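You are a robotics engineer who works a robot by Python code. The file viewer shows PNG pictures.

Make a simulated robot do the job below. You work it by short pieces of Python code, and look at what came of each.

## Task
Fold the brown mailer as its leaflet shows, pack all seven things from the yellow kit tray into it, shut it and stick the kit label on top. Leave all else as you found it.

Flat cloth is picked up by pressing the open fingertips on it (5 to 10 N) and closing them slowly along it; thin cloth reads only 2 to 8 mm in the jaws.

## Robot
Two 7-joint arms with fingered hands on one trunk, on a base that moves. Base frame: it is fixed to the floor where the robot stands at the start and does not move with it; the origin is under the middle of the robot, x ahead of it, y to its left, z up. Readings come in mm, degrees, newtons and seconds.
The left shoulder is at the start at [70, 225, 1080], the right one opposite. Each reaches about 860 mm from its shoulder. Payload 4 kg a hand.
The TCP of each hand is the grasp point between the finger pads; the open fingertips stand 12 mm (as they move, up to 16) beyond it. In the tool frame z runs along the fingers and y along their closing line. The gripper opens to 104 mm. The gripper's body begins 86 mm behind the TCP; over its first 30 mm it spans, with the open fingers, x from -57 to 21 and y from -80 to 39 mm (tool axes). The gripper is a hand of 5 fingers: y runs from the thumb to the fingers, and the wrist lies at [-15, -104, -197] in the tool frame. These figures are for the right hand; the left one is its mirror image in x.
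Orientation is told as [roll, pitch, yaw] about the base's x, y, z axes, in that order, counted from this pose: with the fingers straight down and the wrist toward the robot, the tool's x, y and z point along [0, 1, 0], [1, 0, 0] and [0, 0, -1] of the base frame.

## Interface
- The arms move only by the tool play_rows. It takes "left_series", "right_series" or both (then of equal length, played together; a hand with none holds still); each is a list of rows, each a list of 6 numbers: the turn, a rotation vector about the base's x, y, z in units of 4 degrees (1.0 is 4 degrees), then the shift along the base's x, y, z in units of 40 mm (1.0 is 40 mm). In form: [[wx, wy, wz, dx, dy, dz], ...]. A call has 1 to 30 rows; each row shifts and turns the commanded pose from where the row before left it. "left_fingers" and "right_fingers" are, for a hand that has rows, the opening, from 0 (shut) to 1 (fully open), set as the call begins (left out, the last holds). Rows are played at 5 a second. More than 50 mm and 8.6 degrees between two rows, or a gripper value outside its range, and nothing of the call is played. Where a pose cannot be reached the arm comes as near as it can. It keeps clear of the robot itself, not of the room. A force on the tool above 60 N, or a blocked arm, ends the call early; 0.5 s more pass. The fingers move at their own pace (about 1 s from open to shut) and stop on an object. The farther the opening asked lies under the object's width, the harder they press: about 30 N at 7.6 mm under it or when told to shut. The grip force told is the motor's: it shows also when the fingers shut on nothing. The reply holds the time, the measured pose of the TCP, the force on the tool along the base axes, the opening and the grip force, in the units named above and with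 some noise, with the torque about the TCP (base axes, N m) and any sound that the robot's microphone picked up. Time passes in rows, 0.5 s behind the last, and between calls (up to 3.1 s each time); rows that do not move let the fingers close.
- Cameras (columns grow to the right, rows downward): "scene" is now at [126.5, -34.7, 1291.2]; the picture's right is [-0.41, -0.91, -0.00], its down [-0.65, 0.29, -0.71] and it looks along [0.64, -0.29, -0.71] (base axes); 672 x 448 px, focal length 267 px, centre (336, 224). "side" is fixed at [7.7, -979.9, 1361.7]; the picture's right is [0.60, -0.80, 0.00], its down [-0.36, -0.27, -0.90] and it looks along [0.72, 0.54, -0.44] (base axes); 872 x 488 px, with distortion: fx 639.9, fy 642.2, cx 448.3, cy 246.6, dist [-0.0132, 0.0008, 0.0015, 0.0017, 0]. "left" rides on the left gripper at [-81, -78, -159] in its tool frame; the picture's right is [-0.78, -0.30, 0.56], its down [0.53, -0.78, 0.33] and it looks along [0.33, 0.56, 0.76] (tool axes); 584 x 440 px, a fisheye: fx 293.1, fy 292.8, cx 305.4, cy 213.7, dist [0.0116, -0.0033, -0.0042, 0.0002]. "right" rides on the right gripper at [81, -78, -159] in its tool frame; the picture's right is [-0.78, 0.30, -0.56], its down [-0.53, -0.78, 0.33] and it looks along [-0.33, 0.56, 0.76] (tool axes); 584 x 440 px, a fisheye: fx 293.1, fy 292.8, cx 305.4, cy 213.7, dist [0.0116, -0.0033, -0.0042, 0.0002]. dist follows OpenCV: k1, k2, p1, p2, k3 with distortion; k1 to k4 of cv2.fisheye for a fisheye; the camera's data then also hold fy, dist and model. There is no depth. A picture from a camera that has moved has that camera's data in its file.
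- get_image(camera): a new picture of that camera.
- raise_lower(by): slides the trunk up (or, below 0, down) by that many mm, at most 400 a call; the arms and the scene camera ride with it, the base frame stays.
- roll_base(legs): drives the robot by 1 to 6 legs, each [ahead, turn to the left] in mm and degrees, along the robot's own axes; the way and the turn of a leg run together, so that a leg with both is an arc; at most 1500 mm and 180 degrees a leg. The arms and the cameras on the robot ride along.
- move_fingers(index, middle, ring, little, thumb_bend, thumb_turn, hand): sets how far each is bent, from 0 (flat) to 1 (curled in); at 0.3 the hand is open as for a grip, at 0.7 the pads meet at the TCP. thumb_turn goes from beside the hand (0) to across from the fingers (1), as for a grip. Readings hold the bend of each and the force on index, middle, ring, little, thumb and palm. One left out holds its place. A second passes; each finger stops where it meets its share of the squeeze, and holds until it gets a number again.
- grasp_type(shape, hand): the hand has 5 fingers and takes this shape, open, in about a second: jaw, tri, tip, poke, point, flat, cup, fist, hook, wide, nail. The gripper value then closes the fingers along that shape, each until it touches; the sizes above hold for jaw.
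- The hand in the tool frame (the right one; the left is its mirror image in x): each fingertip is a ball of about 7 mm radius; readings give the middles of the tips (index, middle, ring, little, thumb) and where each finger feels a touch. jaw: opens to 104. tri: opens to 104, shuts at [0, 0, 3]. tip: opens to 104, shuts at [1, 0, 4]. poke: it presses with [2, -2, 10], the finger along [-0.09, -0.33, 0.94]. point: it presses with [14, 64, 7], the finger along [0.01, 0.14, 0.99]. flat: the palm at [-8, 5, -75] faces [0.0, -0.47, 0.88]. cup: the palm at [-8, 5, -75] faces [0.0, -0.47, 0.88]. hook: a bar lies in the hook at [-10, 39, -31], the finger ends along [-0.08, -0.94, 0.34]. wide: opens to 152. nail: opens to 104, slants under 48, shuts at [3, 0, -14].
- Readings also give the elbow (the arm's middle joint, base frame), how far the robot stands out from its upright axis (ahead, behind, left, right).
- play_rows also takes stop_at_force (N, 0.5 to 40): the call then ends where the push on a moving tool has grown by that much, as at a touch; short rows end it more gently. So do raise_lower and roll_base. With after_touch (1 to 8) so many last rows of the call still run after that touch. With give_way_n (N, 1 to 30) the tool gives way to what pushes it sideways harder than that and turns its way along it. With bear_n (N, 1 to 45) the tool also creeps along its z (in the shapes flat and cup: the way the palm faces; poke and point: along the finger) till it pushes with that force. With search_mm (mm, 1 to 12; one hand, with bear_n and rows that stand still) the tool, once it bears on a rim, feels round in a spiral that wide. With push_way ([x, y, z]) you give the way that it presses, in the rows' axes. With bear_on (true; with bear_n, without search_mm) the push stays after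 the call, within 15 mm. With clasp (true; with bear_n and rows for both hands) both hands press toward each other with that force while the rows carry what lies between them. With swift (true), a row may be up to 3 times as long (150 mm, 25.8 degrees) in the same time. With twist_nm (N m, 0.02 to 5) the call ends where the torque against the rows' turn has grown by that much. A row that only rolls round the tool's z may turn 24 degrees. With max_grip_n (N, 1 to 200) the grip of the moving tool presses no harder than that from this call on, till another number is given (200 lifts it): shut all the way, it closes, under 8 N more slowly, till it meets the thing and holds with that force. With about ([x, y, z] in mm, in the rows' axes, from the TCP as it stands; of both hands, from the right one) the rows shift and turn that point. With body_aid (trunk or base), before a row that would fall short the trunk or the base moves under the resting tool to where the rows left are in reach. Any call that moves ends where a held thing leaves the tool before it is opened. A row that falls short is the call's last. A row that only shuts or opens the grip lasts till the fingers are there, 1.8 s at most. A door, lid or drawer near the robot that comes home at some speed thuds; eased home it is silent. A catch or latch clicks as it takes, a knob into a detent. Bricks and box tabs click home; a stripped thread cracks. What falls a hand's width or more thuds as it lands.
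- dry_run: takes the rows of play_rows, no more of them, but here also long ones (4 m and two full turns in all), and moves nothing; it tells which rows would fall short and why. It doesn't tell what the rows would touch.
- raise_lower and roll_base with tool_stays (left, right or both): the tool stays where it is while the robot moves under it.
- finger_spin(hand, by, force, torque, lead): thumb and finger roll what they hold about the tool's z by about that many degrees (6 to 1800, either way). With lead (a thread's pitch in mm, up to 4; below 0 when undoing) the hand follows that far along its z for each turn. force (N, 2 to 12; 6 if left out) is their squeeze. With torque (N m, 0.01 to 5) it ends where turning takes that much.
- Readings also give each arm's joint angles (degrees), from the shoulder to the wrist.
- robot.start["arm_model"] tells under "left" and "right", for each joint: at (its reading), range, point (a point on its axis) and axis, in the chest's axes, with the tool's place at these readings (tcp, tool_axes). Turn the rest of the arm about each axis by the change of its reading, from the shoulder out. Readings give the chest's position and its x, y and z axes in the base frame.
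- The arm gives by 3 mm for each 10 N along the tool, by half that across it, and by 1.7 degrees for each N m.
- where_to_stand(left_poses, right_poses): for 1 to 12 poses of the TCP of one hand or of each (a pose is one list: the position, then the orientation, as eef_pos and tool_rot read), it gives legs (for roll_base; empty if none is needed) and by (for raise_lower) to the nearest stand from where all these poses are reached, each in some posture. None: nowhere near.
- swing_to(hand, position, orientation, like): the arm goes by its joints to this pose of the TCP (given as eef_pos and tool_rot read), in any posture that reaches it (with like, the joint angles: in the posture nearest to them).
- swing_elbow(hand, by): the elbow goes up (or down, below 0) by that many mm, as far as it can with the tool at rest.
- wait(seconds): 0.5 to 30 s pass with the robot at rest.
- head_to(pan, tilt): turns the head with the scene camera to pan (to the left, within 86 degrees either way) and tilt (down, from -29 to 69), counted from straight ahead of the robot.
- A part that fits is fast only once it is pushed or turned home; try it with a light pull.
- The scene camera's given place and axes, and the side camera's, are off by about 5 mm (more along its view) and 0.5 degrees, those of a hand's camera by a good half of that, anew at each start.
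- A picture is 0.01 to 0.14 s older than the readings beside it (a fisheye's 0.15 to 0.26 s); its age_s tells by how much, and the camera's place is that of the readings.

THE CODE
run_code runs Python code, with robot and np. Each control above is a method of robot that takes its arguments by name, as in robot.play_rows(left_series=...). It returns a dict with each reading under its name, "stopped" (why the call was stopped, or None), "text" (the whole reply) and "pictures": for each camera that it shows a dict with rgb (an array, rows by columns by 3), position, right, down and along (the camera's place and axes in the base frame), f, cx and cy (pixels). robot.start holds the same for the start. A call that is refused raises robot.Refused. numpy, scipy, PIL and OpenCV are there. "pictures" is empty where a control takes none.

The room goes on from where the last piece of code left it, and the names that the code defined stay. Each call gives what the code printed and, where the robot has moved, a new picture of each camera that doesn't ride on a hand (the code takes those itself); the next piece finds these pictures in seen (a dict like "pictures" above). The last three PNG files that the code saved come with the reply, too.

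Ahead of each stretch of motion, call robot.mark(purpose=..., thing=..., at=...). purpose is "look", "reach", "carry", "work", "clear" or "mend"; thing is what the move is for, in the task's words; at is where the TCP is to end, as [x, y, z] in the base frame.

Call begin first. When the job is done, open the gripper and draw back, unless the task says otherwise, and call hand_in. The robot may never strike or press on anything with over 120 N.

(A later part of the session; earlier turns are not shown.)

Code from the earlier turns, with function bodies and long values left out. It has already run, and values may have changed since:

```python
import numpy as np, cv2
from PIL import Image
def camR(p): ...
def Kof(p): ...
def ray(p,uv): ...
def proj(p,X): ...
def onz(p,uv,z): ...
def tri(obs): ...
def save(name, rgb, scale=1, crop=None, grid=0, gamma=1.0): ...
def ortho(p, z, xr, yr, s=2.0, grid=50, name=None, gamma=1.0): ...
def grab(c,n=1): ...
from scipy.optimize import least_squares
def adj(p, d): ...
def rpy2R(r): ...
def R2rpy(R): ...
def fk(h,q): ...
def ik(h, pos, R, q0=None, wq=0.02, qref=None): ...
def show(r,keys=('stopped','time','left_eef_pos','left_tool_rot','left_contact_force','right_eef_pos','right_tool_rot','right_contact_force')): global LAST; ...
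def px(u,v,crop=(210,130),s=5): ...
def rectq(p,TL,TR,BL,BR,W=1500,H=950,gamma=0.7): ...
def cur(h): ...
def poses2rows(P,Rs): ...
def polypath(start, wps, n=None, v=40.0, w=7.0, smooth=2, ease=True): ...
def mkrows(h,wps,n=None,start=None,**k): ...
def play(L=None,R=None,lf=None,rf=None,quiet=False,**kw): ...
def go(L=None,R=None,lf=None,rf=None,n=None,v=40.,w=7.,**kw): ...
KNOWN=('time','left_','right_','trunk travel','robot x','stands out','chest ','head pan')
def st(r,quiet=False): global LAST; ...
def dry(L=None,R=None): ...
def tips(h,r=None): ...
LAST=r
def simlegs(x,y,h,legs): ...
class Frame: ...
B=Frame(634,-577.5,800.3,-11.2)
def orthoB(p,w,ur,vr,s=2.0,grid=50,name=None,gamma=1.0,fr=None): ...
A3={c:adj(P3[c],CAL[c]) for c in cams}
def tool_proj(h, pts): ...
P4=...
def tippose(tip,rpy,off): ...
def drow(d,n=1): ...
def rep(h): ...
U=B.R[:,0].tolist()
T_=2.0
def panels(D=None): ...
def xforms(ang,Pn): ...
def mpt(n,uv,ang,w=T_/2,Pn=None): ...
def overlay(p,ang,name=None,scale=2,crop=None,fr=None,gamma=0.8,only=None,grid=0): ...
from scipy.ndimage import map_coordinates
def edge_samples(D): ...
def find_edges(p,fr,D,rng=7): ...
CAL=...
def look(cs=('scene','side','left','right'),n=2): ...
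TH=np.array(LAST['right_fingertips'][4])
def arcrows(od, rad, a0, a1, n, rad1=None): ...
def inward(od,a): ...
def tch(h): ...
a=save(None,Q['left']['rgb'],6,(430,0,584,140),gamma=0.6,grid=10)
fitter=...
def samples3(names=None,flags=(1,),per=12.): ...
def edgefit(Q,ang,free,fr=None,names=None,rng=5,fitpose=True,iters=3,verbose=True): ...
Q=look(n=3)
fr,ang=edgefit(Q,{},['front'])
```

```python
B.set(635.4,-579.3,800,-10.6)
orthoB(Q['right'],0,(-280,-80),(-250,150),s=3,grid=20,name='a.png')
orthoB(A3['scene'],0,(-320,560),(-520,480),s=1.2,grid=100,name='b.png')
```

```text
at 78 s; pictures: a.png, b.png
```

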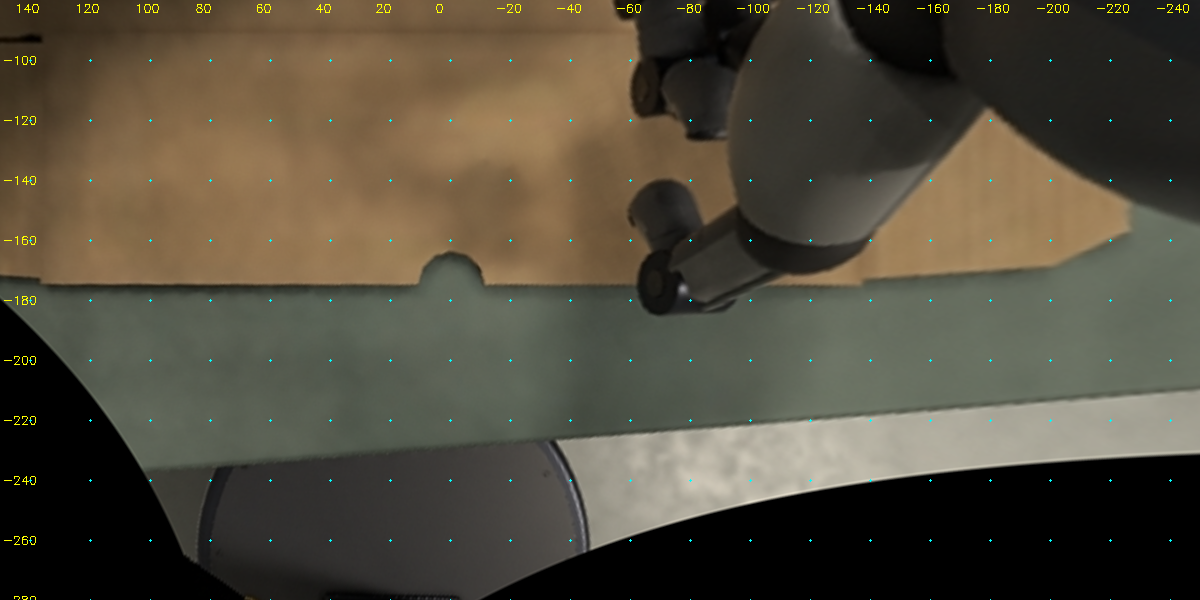

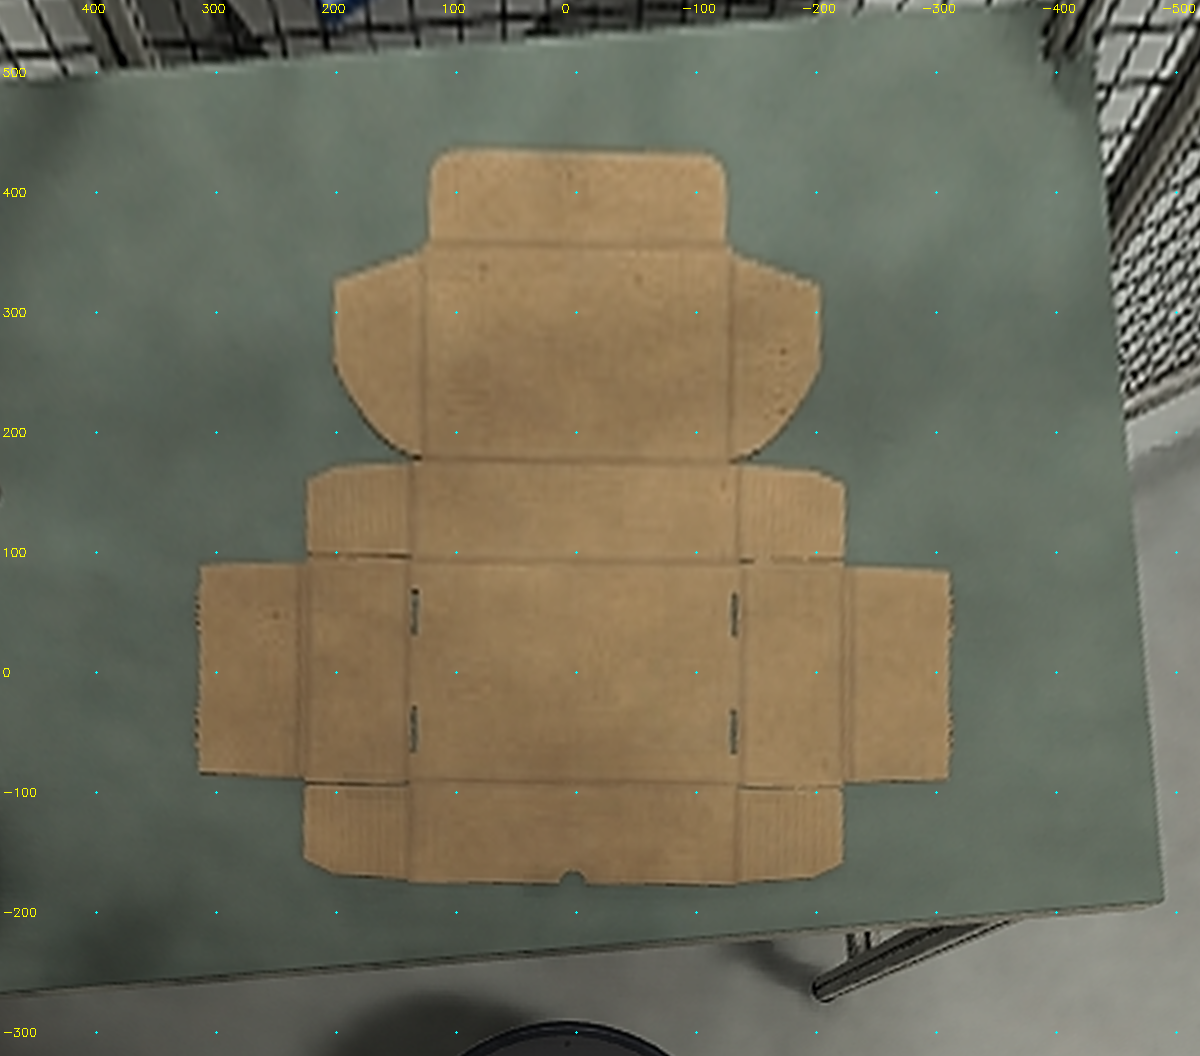

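```python
EDGE=(B.w([-229,0,0]),B.w([-229-0.077*100,100,0]))
def edge_u(v):
    a,b=B.l(EDGE[0]),B.l(EDGE[1]); return a[0]+(b[0]-a[0])*(v-a[1])/(b[1]-a[1])
T,R=cur('right')
for nm,l,r_ in [('PIP',(420,48.3),(317,209)),('DIP',(452,31.3),(305.7,250.7))]:
    X,e=tri([(Q['left'],l),(Q['right'],r_)]); print(nm,((X-T)@R).round(1),np.round(e,1))
print(LAST['right_fingertips'])
for rpy in ([0,-25,20],[0,-28,30]):
    w=[tippose([-262,-105,35],rpy,TH),tippose([-262,-110,-12],rpy,TH),tippose([-238,-110,-12],rpy,TH)]
    print(rpy,dry(None,mkrows('right',w)))
    R=B.rot(rpy); print('DIP,PIP rel thumb',((np.array([[8,12,-24],[8,30,-36]])-TH)@R.T@B.R).round(1))
```

```text
PIP [ 15.6  20.6 -31.2] [0.5 0.5]
DIP [ 11.7  -5.1 -27.9] [0.4 0.4]
[[4.7, -15.1, -42.9], [-9.0, -3.8, -47.2], [-24.5, -7.2, -54.9], [-35.3, -8.0, -61.6], [0.6, -30.3, -14.4]]
[0, -25, 20] every row is in reach
right fingertips at the last pose, as now bent (base frame): [[382.0, -641.0, 819.0], [392.0, -652.0, 827.0], [389.0, -669.0, 833.0], [387.0, -680.0, 839.0], [381.0, -644.0, 787.0]]
DIP,PIP rel thumb [[28.9 18.2 25.5]
 [39.4 22.  44. ]]
[0, -28, 30] every row is in reach
right fingertips at the last pose, as now bent (base frame): [[379.0, -641.0, 819.0], [391.0, -651.0, 828.0], [390.0, -668.0, 833.0], [390.0, -680.0, 839.0], [380.0, -644.0, 787.0]]
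DIP,PIP rel thumb [[24.1 22.2 27.2]
 [33.  27.4 46.2]]
at 81 s; pictures: scene, side
```

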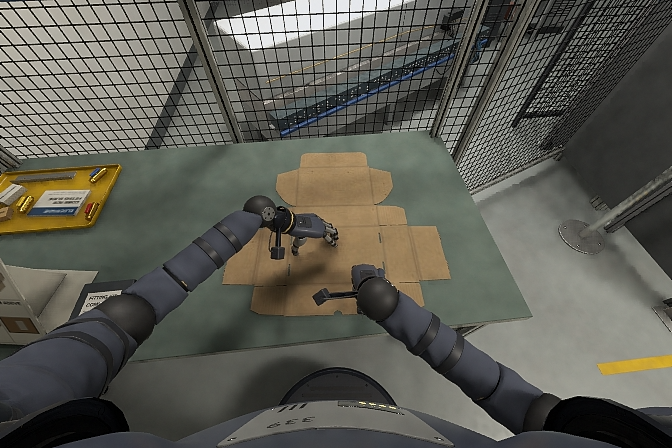

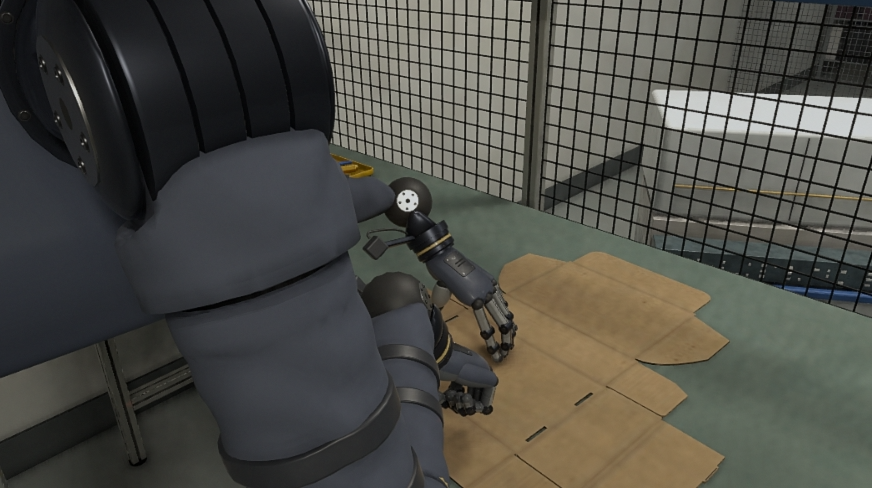

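```python
TH=np.array([0.8,-29.8,-15.0])
RP=[0,-27,15]
def st(r,quiet=False):
    global LAST
    LAST=r
    if not quiet:
        f=lambda k:np.round(r[k],1).tolist()
        print('t',r['time'])
        for h in ['left','right']:
            print('  ',h[0].upper(),B.l(r[h+'_eef_pos']).round(1).tolist(),R2rpy(B.R.T@rpy2R(r[h+'_tool_rot'])).round(1).tolist(),'F',(np.array(r[h+'_contact_force'])@B.R).round(1).tolist(),'open',r[h+'_opening'],'ff',f(h+'_finger forces'))
    for l in r['text'].split('\n'):
        if l and not l.startswith(KNOWN) and 'joints allow' not in l: print('   >>',l)
    return r
robot.mark(purpose='reach',thing="mailer's front wall (from below the table's edge)",at=tippose([-238,-110,-10.5],RP,TH)[0].round().tolist())
go(R=[tippose([-238,-106,25],RP,TH),tippose([-238,-110,-10.5],RP,TH)],v=25,w=6); rep('right')
robot.mark(purpose='work',thing="brown mailer (draw it to the table's edge)",at=B.w([-58,60,-4]).round().tolist())
st(robot.grasp_type(shape='wide',hand='left')); print(LAST['left_fingertips']); rep('left')
```

```text
t 84.1
   L [15.3, 59.5, 13.0] [0.7, -1.3, -75.7] F [0.5, -0.1, 10.3] open 92.4 ff [0.0, 8.5, 0.0, 0.0, 1.5, 0.1]
   R [-205.4, -102.9, -11.0] [0.0, -26.8, 14.8] F [0.5, -0.7, 0.8] open 17.1 ff [0.0, 0.1, 0.0, 0.1, 0.0, 0.0]
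right tips(B) [[-238.3, -106.8, 20.5], [-226.9, -117.9, 29.4], [-237.9, -110.9, -11.8]] F(B) [ 0.5 -0.7  0.8]
t 85.1
   L [13.8, 62.7, 5.5] [0.3, -0.3, -76.0] F [-0.3, -0.1, 0.7] open 148.3 ff [0.1, 0.0, 0.0, 0.1, 0.1, 0.1]
   R [-203.6, -103.7, -11.0] [0.1, -26.7, 14.9] F [-0.2, 0.3, 0.8] open 17.1 ff [0.0, 0.0, 0.1, 0.0, 0.0, 0.0]
[[-5.7, 82.4, -12.6], [10.2, 82.8, -12.4], [27.6, 80.4, -15.2], [45.0, 76.5, -35.8], [0.4, -83.4, -13.8]]
left tips(B) [[28.1, -18.6, 18.5], [43.6, -15.1, 18.4], [-6.1, 143.8, 18.9]] F(B) [-0.3 -0.1  0.7]
at 85 s; pictures: scene, side
```

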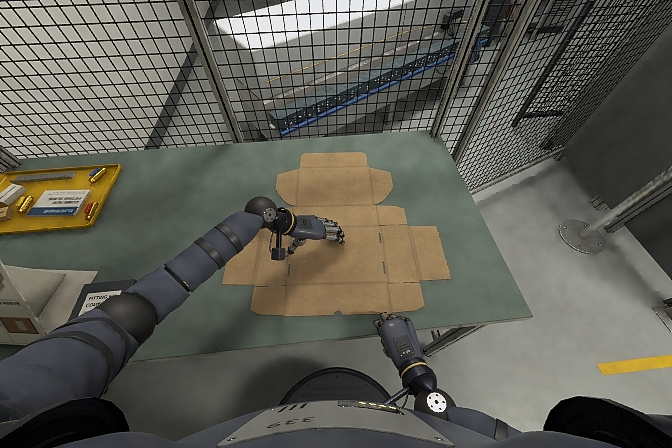

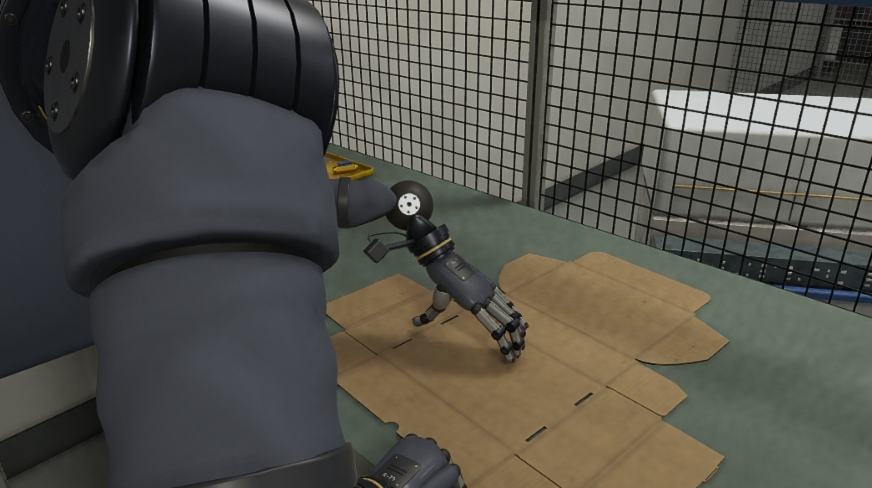

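```python
play(L=drow([0,-6,-4],2),R=drow([0,0,0.5],2),quiet=True)
play(L=drow([0,0,0],4),bear_n=9); print(tch('left'))
play(L=drow([-4,0,0])+drow([-11,0,0],6)+drow([-4,0,0]),bear_n=9,bear_on=True); print(tch('left'))
Q=look(n=2)
f0=Frame(*B.w([-73,0,0]),B.yaw)
fr,ang=edgefit(Q,{},[],fr=f0,rng=7); print(B.l(fr.o))
overlay(Q['right'],{},'a.png',2,fr=fr)
```

```text
t 87.2
   L [14.6, 49.6, -6.3] [0.5, -0.6, -75.8] F [-1.0, 1.7, 9.2] open 151.2 ff [0.2, 4.6, 0.0, 0.0, 3.9, 0.0]
   R [-204.0, -102.0, -10.5] [0.0, -26.8, 14.8] F [-0.0, 0.8, 0.7] open 17.1 ff [0.1, 0.0, 0.0, 0.1, 0.1, 0.0]
[None, [7.4, 88.6, -7.0], None, None, [0.1, -84.4, -9.2]]
t 89.3
   L [-56.5, 48.2, -5.9] [0.6, -1.0, -75.7] F [3.2, 0.3, 8.9] open 151.0 ff [0.1, 5.4, 0.0, 0.0, 3.2, 0.0]
   R [-203.7, -102.7, -10.6] [0.0, -26.7, 14.8] F [-0.2, -0.1, 0.5] open 17.1 ff [0.0, 0.0, 0.0, 0.0, 0.0, 0.1]
[None, [7.5, 86.0, -6.9], None, None, [-1.4, -84.3, -10.1]]
pose [ 589.5 -570.7   -7.2] {} n [94, 65, 36, 49] rms 0.61
[-4.6725141e+01 -4.3280889e-02  0.0000000e+00]
at 89 s; pictures: scene, side, a.png
```

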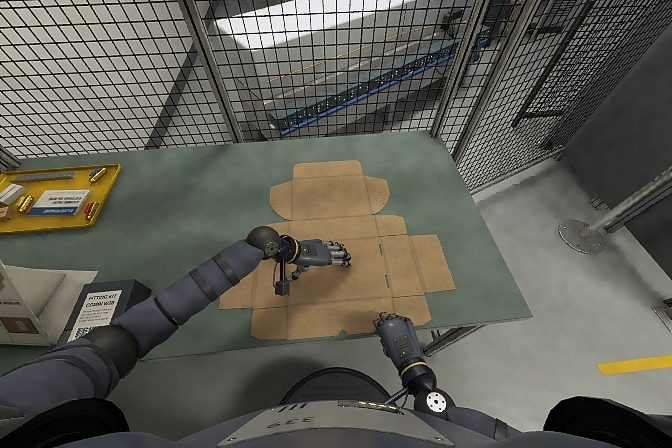

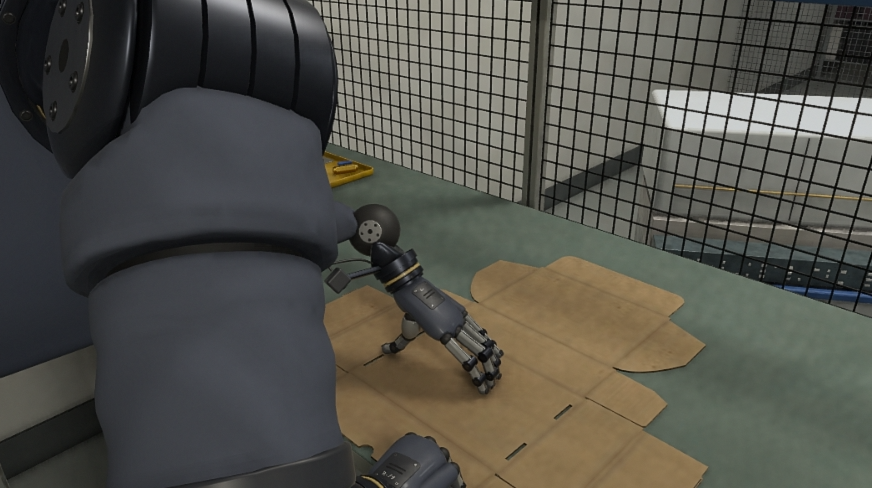

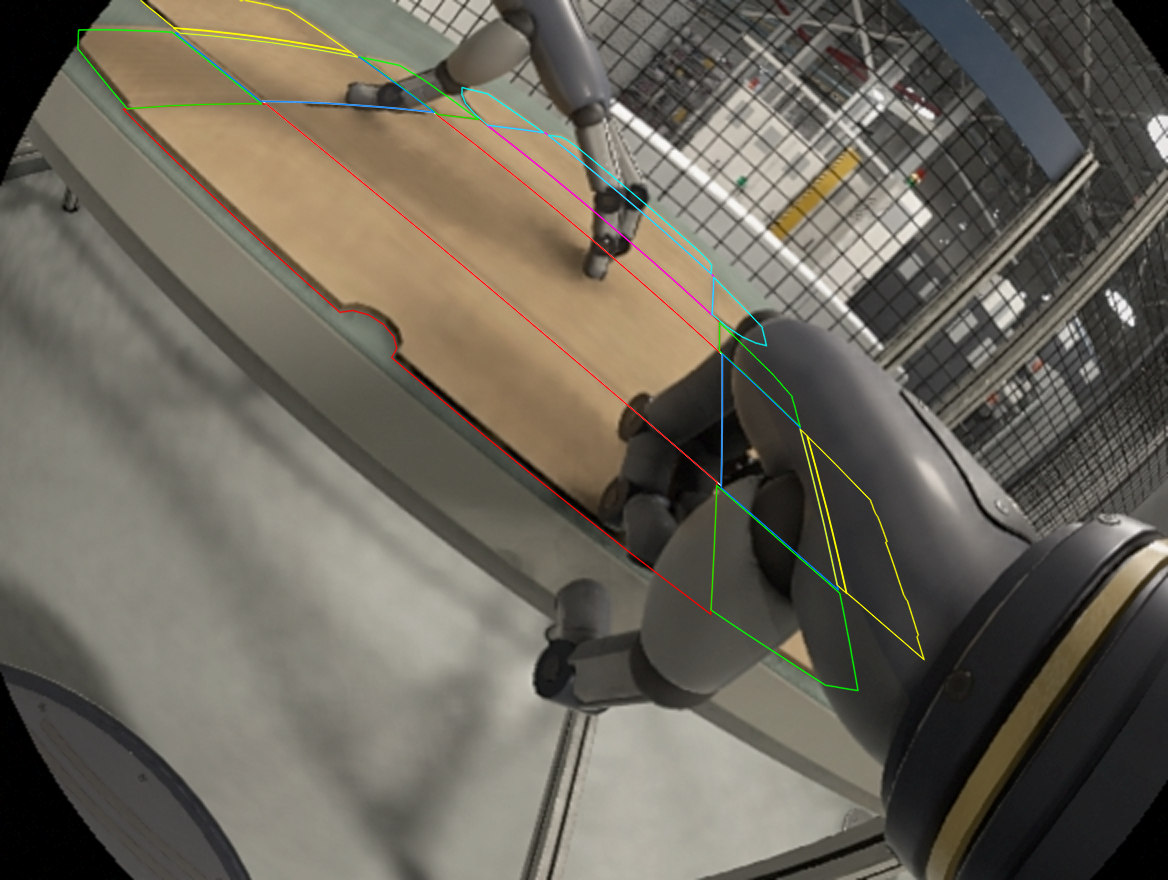

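```python
B.set(*fr.o,fr.yaw); rep('right'); print('edge',edge_u(-110),edge_u(0),edge_u(110))
play(L=drow([0,0,0],2)+drow([-3.5,0,0],10),bear_n=14,bear_on=True); print(tch('left'))
Q=look(n=2)
f0=Frame(*B.w([-30,0,0]),B.yaw)
fr,ang=edgefit(Q,{},[],fr=f0,rng=7); print(B.l(fr.o))
overlay(Q['right'],{},'a.png',2,fr=fr)
```

```text
right tips(B) [[-195.8, -95.0, 20.9], [-185.1, -106.8, 29.9], [-195.8, -99.2, -11.3]] F(B) [-0.2 -0.1  0.5]
edge -179.869234345244 -181.7604306000488 -183.6516268548536
t 92.2
   L [-40.8, 47.2, -4.2] [0.7, -1.3, -79.1] F [6.2, -0.0, 14.3] open 151.0 ff [0.1, 9.1, 0.1, 0.1, 6.0, 0.1]
   R [-162.9, -93.2, -10.6] [0.0, -26.7, 11.4] F [0.9, -0.3, 0.1] open 17.1 ff [0.0, 0.0, 0.0, 0.0, 0.0, 0.0]
[None, [7.6, 87.4, -6.3], None, None, [0.5, -83.9, -10.4]]
pose [ 583.  -570.5   -6.5] {} n [93, 66, 45, 28] rms 0.5
[-6.45377905 -0.5863566   0.        ]
at 92 s; pictures: scene, side, a.png
```

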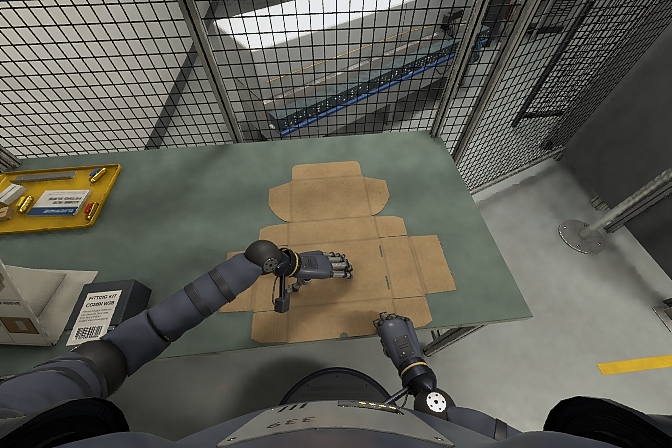

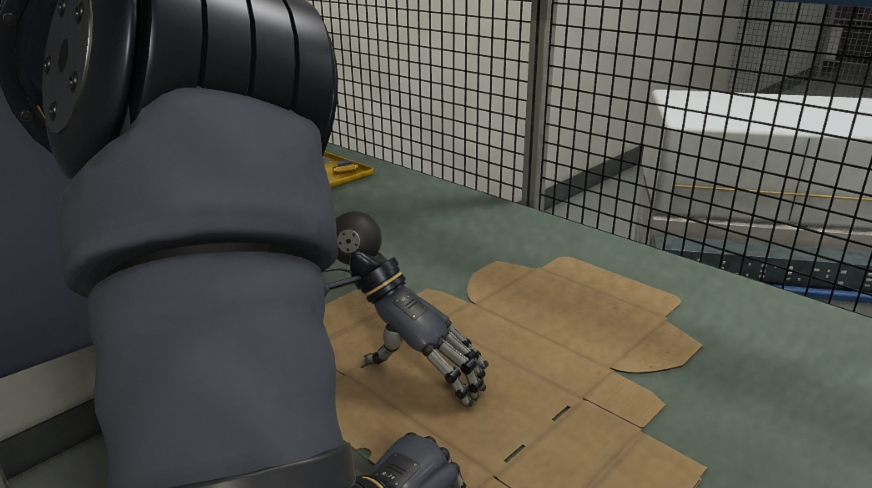

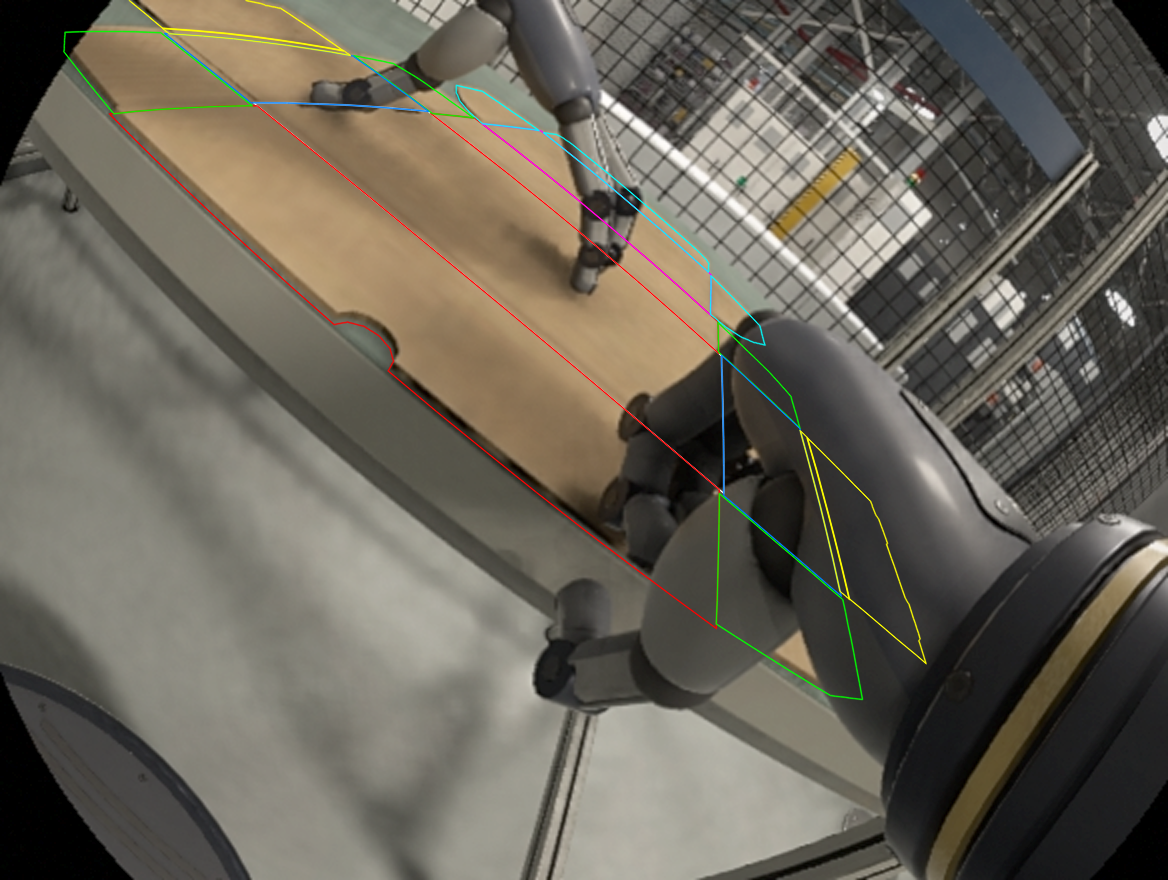

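```python
Q=look(n=4)
fr,ang=edgefit(Q,{},['front'],fr=fr,rng=4)
for c in Q: edgefit({c:Q[c]},{},['front'],fr=fr)
B.set(*fr.o,fr.yaw); print('edge',edge_u(-110),edge_u(0),edge_u(110))
save('a.png',Q['right']['rgb'],6,(110,110,340,320),gamma=0.6)
save('b.png',Q['left']['rgb'],3,(240,0,584,440),gamma=0.7)
print(st(robot.wait(seconds=0.5))['left_contact_force'])
```

```text
pose [ 583.  -570.4   -6.5] {'front': np.float64(0.8)} n [98, 71, 47, 45] rms 0.5
pose [ 582.7 -570.4   -6.5] {'front': np.float64(4.6)} n [97] rms 0.22
pose [ 582.6 -570.1   -6.5] {'front': np.float64(0.0)} n [70] rms 0.14
pose [ 584.5 -572.4   -6.6] {'front': np.float64(-0.7)} n [46] rms 0.29
pose [ 588.3 -563.    -7.7] {'front': np.float64(-3.0)} n [36] rms 0.31
edge -174.75484710212504 -175.2963448658828 -175.83784262964053
t 92.7
   L [-34.0, 48.1, -4.2] [0.7, -1.4, -79.8] F [5.8, -0.4, 15.6] open 151.0 ff [0.0, 9.2, 0.1, 0.0, 6.2, 0.0]
   R [-157.7, -90.8, -10.6] [0.0, -26.7, 10.7] F [-0.1, -0.1, -0.3] open 17.1 ff [0.0, 0.1, 0.1, 0.0, 0.1, 0.0]
[5.7, -1.0, 15.6]
at 93 s; pictures: scene, side, a.png, b.png
```

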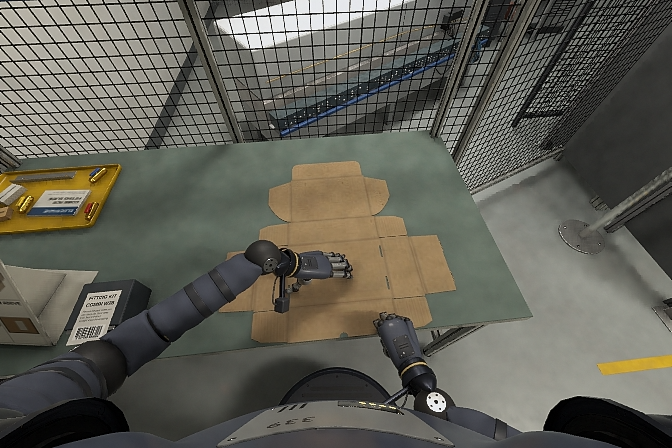

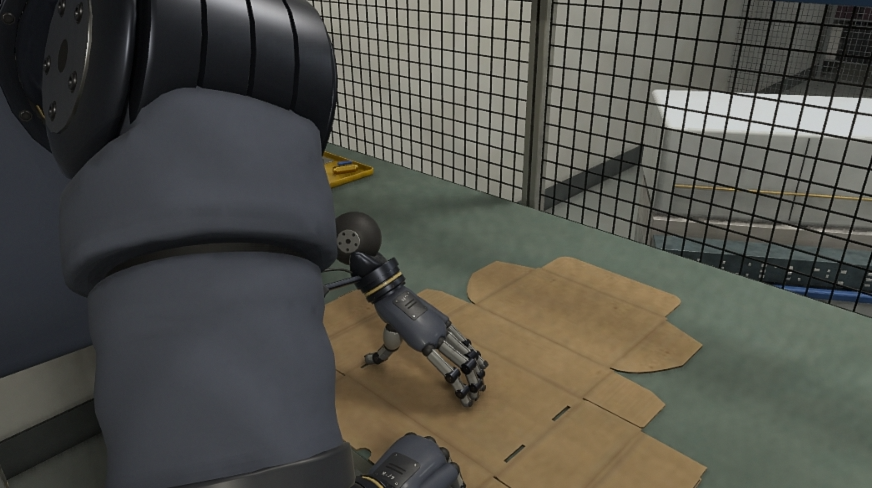

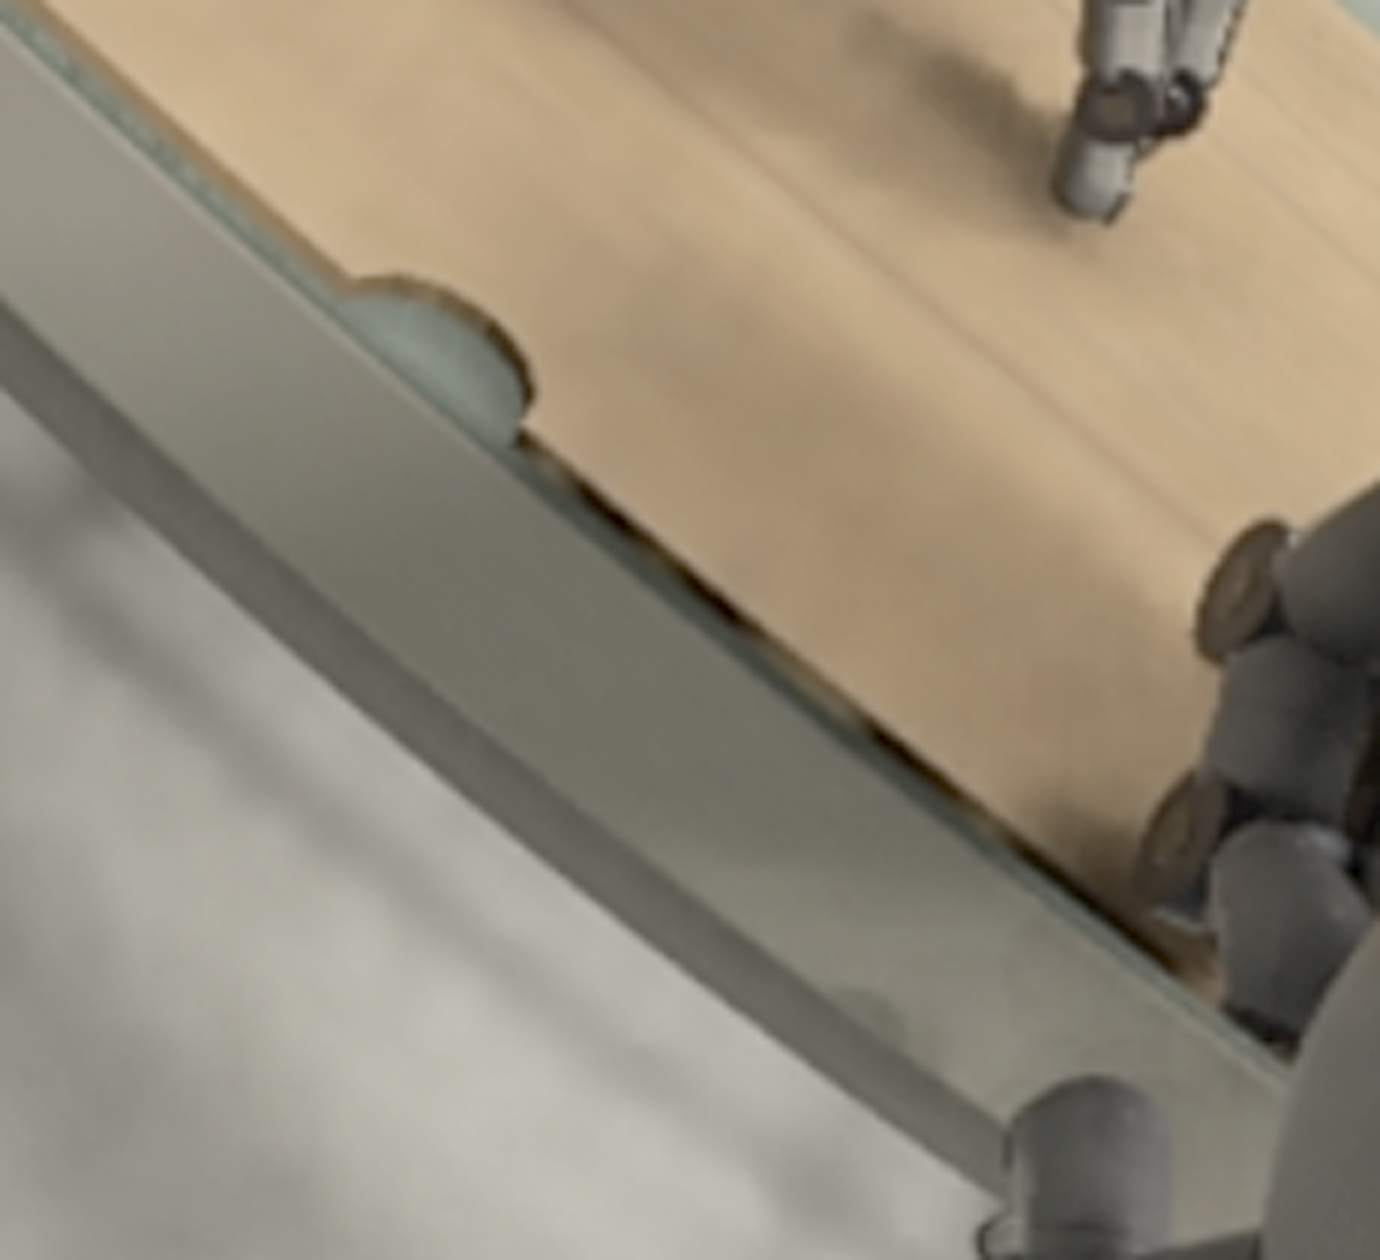

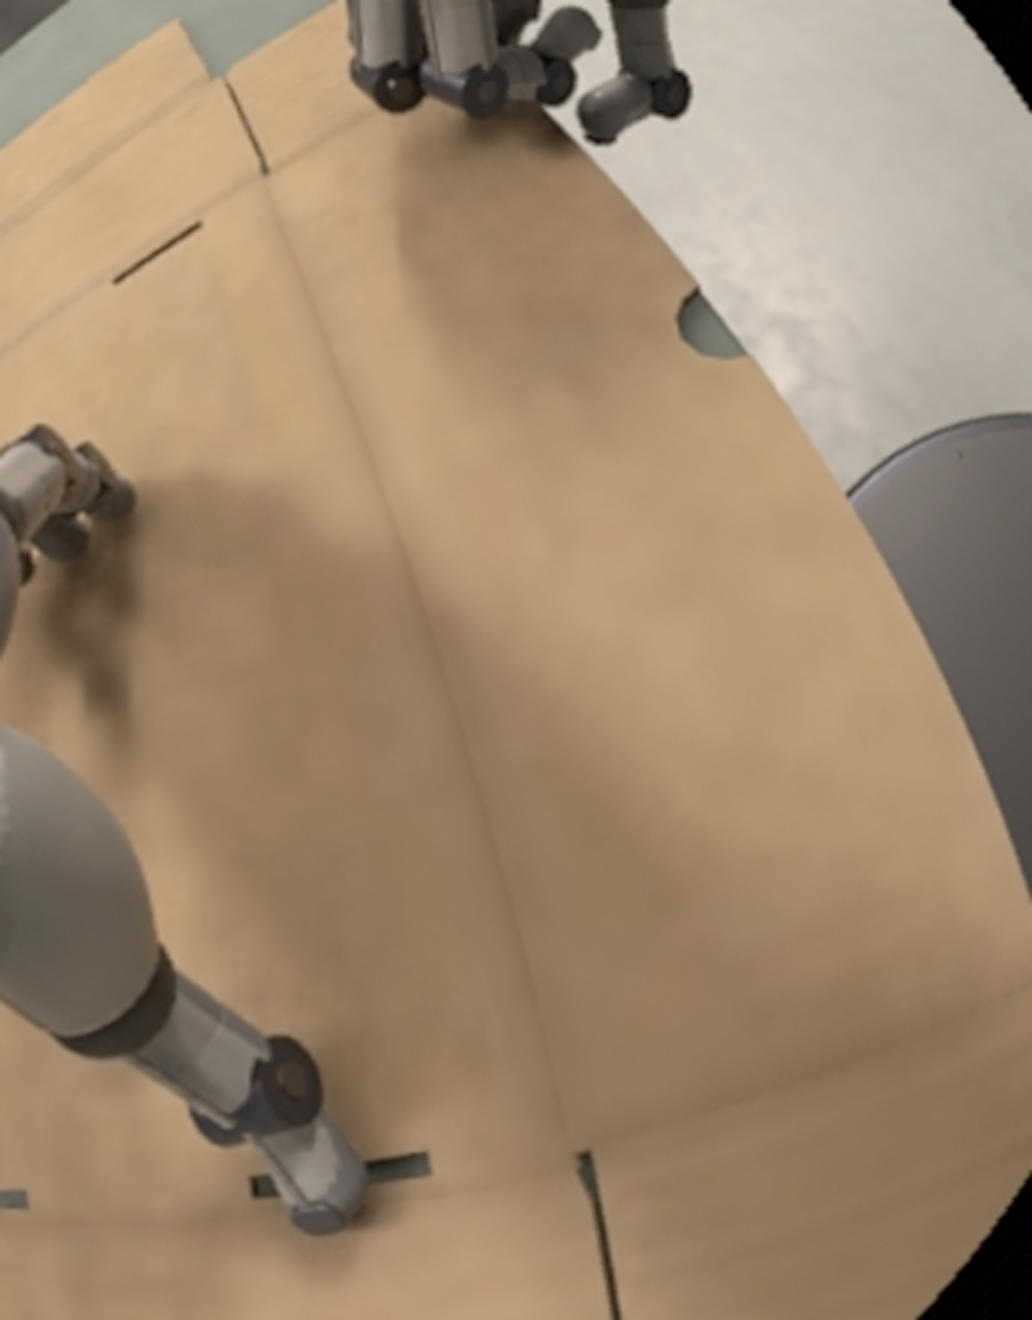

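```python
robot.mark(purpose='mend',thing="brown mailer (new hold on the pads)",at=B.w([25,42,-8]).round().tolist())
go(L=[B.pose([-30,46,10],[0,0,-82]),B.pose([25,42,6],[0,0,-85])],v=30,quiet=True)
st(robot.move_fingers(index=0.06,middle=0.06,ring=0.06,little=0.06,hand='left'),True); print(LAST['left_fingertips'],LAST['left_bend']); print(B.l(tips('left')).round(1))
```

```text
[[-10.3, 90.0, -17.6], [11.9, 101.7, -18.7], [31.8, 92.3, -17.9], [51.3, 73.4, -32.7], [-0.2, -83.4, -15.3]] [0.06, 0.04, 0.06, 0.07, 0.0, 1.0]
[[ 17.8 -45.   12.8]
 [ 41.  -54.8  13.5]
 [ 60.  -43.7  12.6]
 [ 78.  -23.4  27.5]
 [ 13.1 128.7  12.5]]
at 95 s; pictures: scene, side
```

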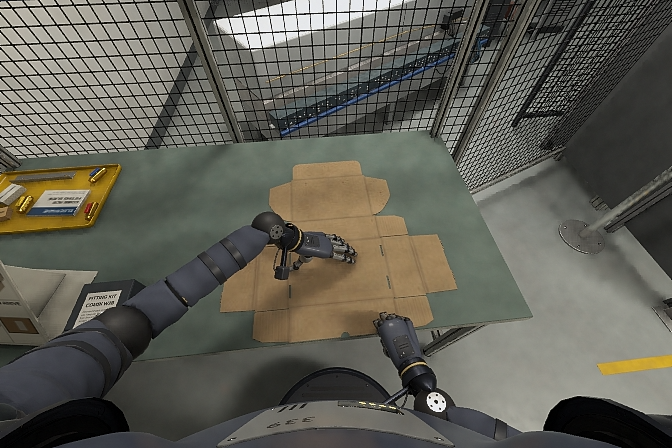

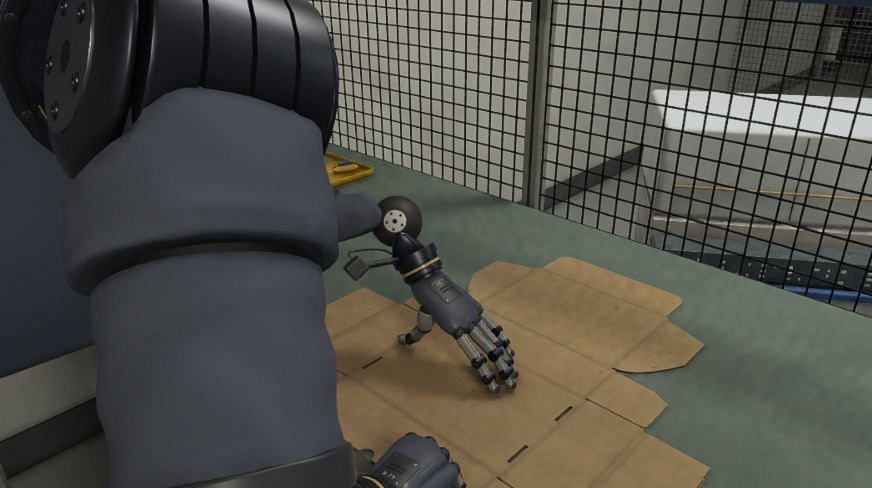

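```python
Q=look(n=1); fr,ang=edgefit({c:Q[c] for c in ['scene','side','left']},{},[]); B.set(*fr.o,fr.yaw); print('edge',edge_u(-100))
robot.mark(purpose='work',thing="brown mailer (draw it to the table's edge)",at=B.w([-10,42,-8]).round().tolist())
need=28+(-175-edge_u(-100)); print(need)
play(L=drow([0,0,-2],2)+drow([0,0,0],3),bear_n=8); print(tch('left'))
play(L=drow([-need/8,0,0],8),bear_n=8,bear_on=True); print(tch('left'))
Q=look(n=2)
f0=Frame(*B.w([-need*0.8,0,0]),B.yaw)
fr,ang=edgefit({c:Q[c] for c in ['scene','side','left']},{},[],fr=f0,rng=7); print(B.l(fr.o))
overlay(Q['right'],{},'a.png',2,fr=fr)
```

```text
pose [ 583.2 -573.1   -6.3] {} n [92, 74, 32] rms 0.7
edge -175.57165675939433
28.57165675939433
t 96.7
   L [21.5, 43.8, -4.7] [-0.1, -0.7, -85.5] F [-0.3, -3.0, 8.3] open 159.3 ff [0.0, 7.6, 0.0, 0.0, 0.9, 0.1]
   R [-159.4, -88.2, -9.5] [0.0, -26.8, 10.5] F [-0.9, -0.3, 0.3] open 17.1 ff [0.1, 0.0, 0.1, 0.1, 0.1, 0.0]
[None, [10.9, 96.8, -6.7], None, None, [0.3, -84.5, -9.2]]
t 98.8
   L [-5.4, 45.1, -5.9] [0.0, -0.1, -85.2] F [3.4, -0.4, 9.9] open 159.5 ff [0.1, 7.8, 0.0, 0.0, 0.7, 0.0]
   R [-158.9, -88.1, -9.6] [0.1, -26.7, 10.5] F [0.1, 1.2, 0.4] open 17.1 ff [0.0, 0.0, 0.1, 0.1, 0.0, 0.0]
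[None, [12.9, 99.3, -8.2], None, None, [0.2, -83.5, -8.4]]
pose [ 575.4 -571.9   -7.4] {} n [91, 70, 35] rms 1.24
[-7.91821336  0.34903004  0.        ]
at 99 s; pictures: scene, side, a.png
```

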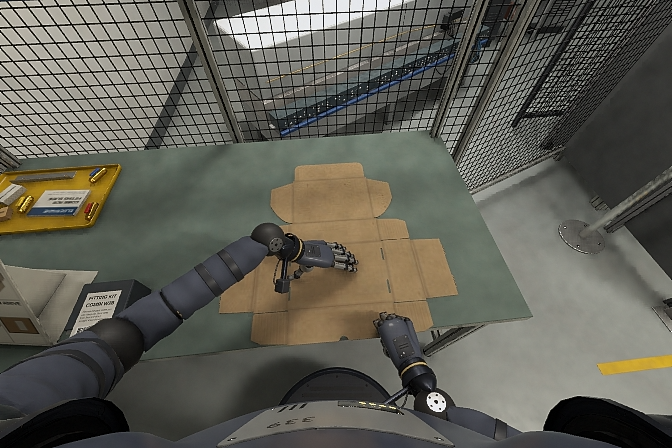

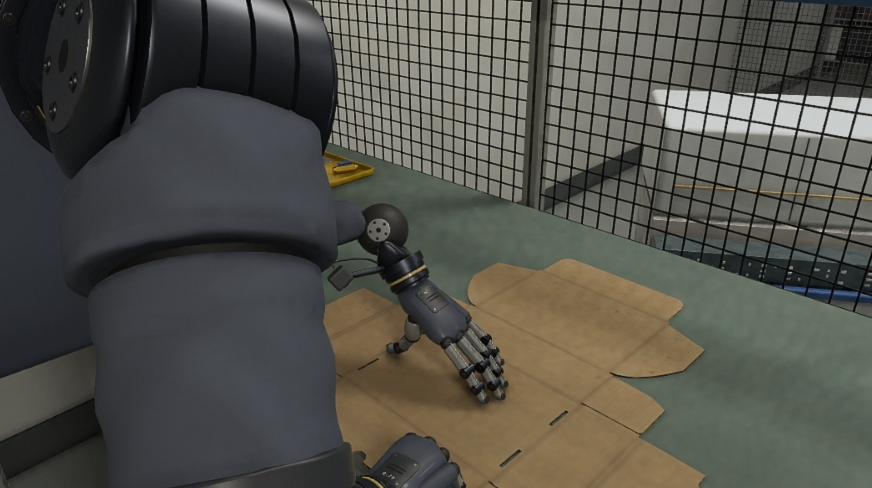

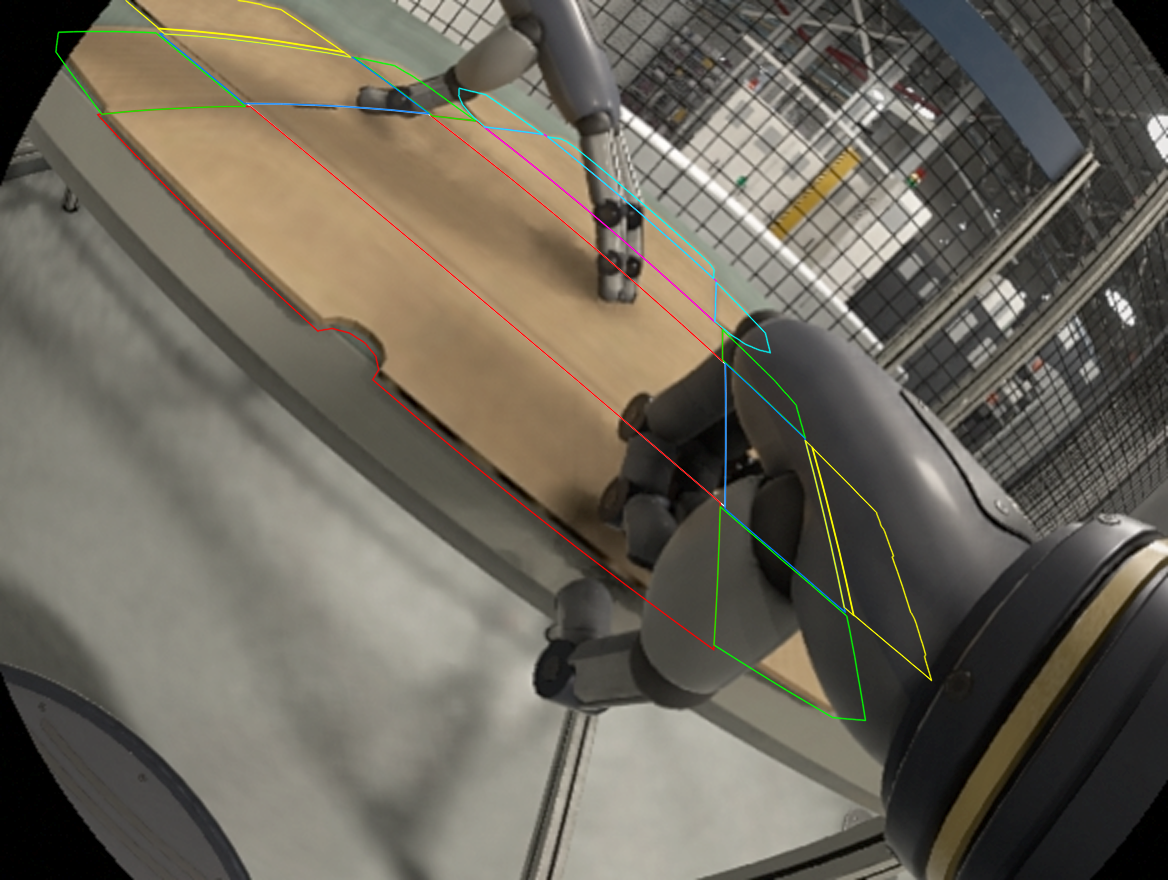

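```python
Q=look(n=3)
fr,ang=edgefit({c:Q[c] for c in ['scene','side','left']},{},[],fr=fr,rng=3,names=[n for n in panels() if n not in ('front','earFL','earFR')])
B.set(*fr.o,fr.yaw); print('edge',edge_u(-100),edge_u(0)); rep('right'); print(LAST['left_fingertips'])
a=orthoB(Q['left'],2,(-210,-140),(-150,50),s=6,grid=10)
b=orthoB(Q['right'],2,(-210,-140),(-150,50),s=6,grid=10,gamma=0.7)
Image.fromarray(np.vstack([a,b])).save('a.png')
```

```text
pose [ 575.  -571.6   -7.4] {} n [81, 72, 13] rms 0.68
edge -165.3560374112135 -167.5388278475758
right tips(B) [[-181.9, -93.7, 21.9], [-171.1, -105.5, 30.8], [-181.8, -97.8, -10.3]] F(B) [0.  1.2 0.4]
[[-10.3, 90.0, -17.6], [13.1, 98.5, -13.1], [31.8, 92.3, -17.9], [51.3, 73.4, -32.7], [0.9, -84.0, -16.0]]
at 99 s; pictures: a.png
```

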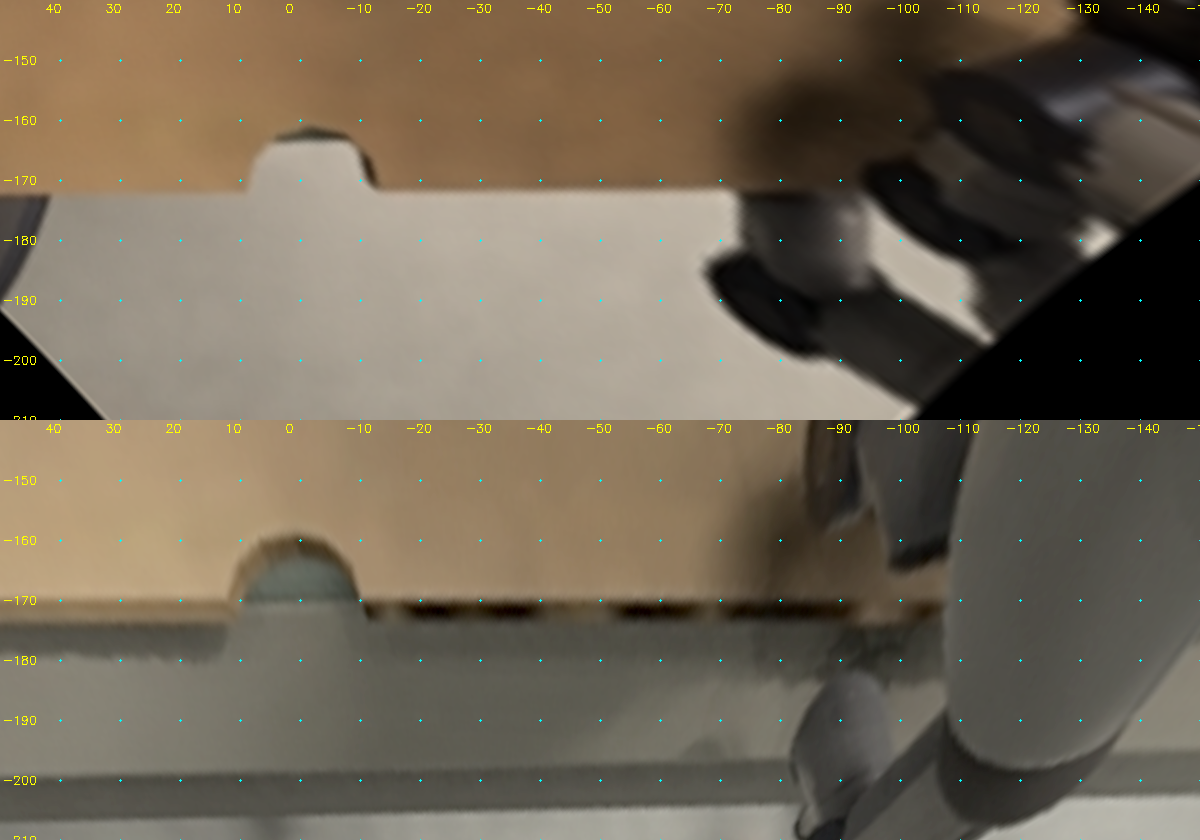

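```python
B.set(*B.w([2,0,0]),B.yaw)   # both hand cameras put the near edge 2-3 mm farther in
play(L=drow([0,0,0],4),bear_n=18,bear_on=True)
RT=cur('right')[1]
def ballarc(hu,sgn,th,rc,off=8.85):
    t=np.radians(th); return np.array([hu+sgn*(rc*np.cos(t)+off*np.sin(t)),1+rc*np.sin(t)-off*np.cos(t)])
def seq(h,pts,off,R=None,**kw):
    # one row per tip point (box frame)
    T,Rc=cur(h); Rs=[Rc]+([Rc]*len(pts) if R is None else list(R))
    Pp=[T]+[B.w(p)-Rr@np.array(off) for p,Rr in zip(pts,Rs[1:])]
    return poses2rows(np.array(Pp),Rs)
robot.mark(purpose='work',thing="mailer's front wall (fold up)",at=(B.w([-70,-98,72])-RT@TH).round().tolist())
pts=[(-180,-98,-10),(-176.8,-98,-9),(-176.5,-98,-4),(-176.3,-98,1),(-175,-98,5.5),(-171,-98,9.5)]+[(ballarc(-91,-1,t,74)[0],-98,ballarc(-91,-1,t,74)[1]) for t in (15,20,25,30)]
play(R=seq('right',pts,TH)+drow([0,0,0],2)); rep('right'); print(tch('right'))
Q=look(n=1); overlay(Q['right'],{'front':30},'a.png',2); overlay(Q['left'],{'front':30},'b.png',2)
```

```text
t 99.8
   L [1.0, 44.7, -7.0] [0.1, -0.5, -83.3] F [4.2, 1.8, 17.3] open 159.9 ff [0.1, 11.1, 0.0, 0.0, 6.4, 0.0]
   R [-151.4, -91.3, -9.5] [0.1, -26.8, 11.7] F [-0.3, -0.1, 1.0] open 17.1 ff [0.1, 0.0, 0.1, 0.0, 0.1, 0.0]
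t 102.3
   L [0.9, 44.7, -7.1] [0.2, -0.5, -83.2] F [4.1, 1.9, 18.3] open 159.9 ff [0.1, 11.3, 0.1, 0.0, 6.5, 0.0]
   R [-129.9, -91.4, 28.0] [0.1, -26.8, 11.7] F [-4.5, -1.1, -2.8] open 19.4 ff [0.0, 0.0, 0.0, 0.1, 5.3, 0.1]
right tips(B) [[-163.0, -93.6, 59.5], [-152.2, -105.3, 68.4], [-164.3, -96.7, 26.0]] F(B) [-4.5 -1.1 -2.8]
[None, None, None, None, [1.1, -28.4, -16.7]]
at 102 s; pictures: scene, side, a.png, b.png
```

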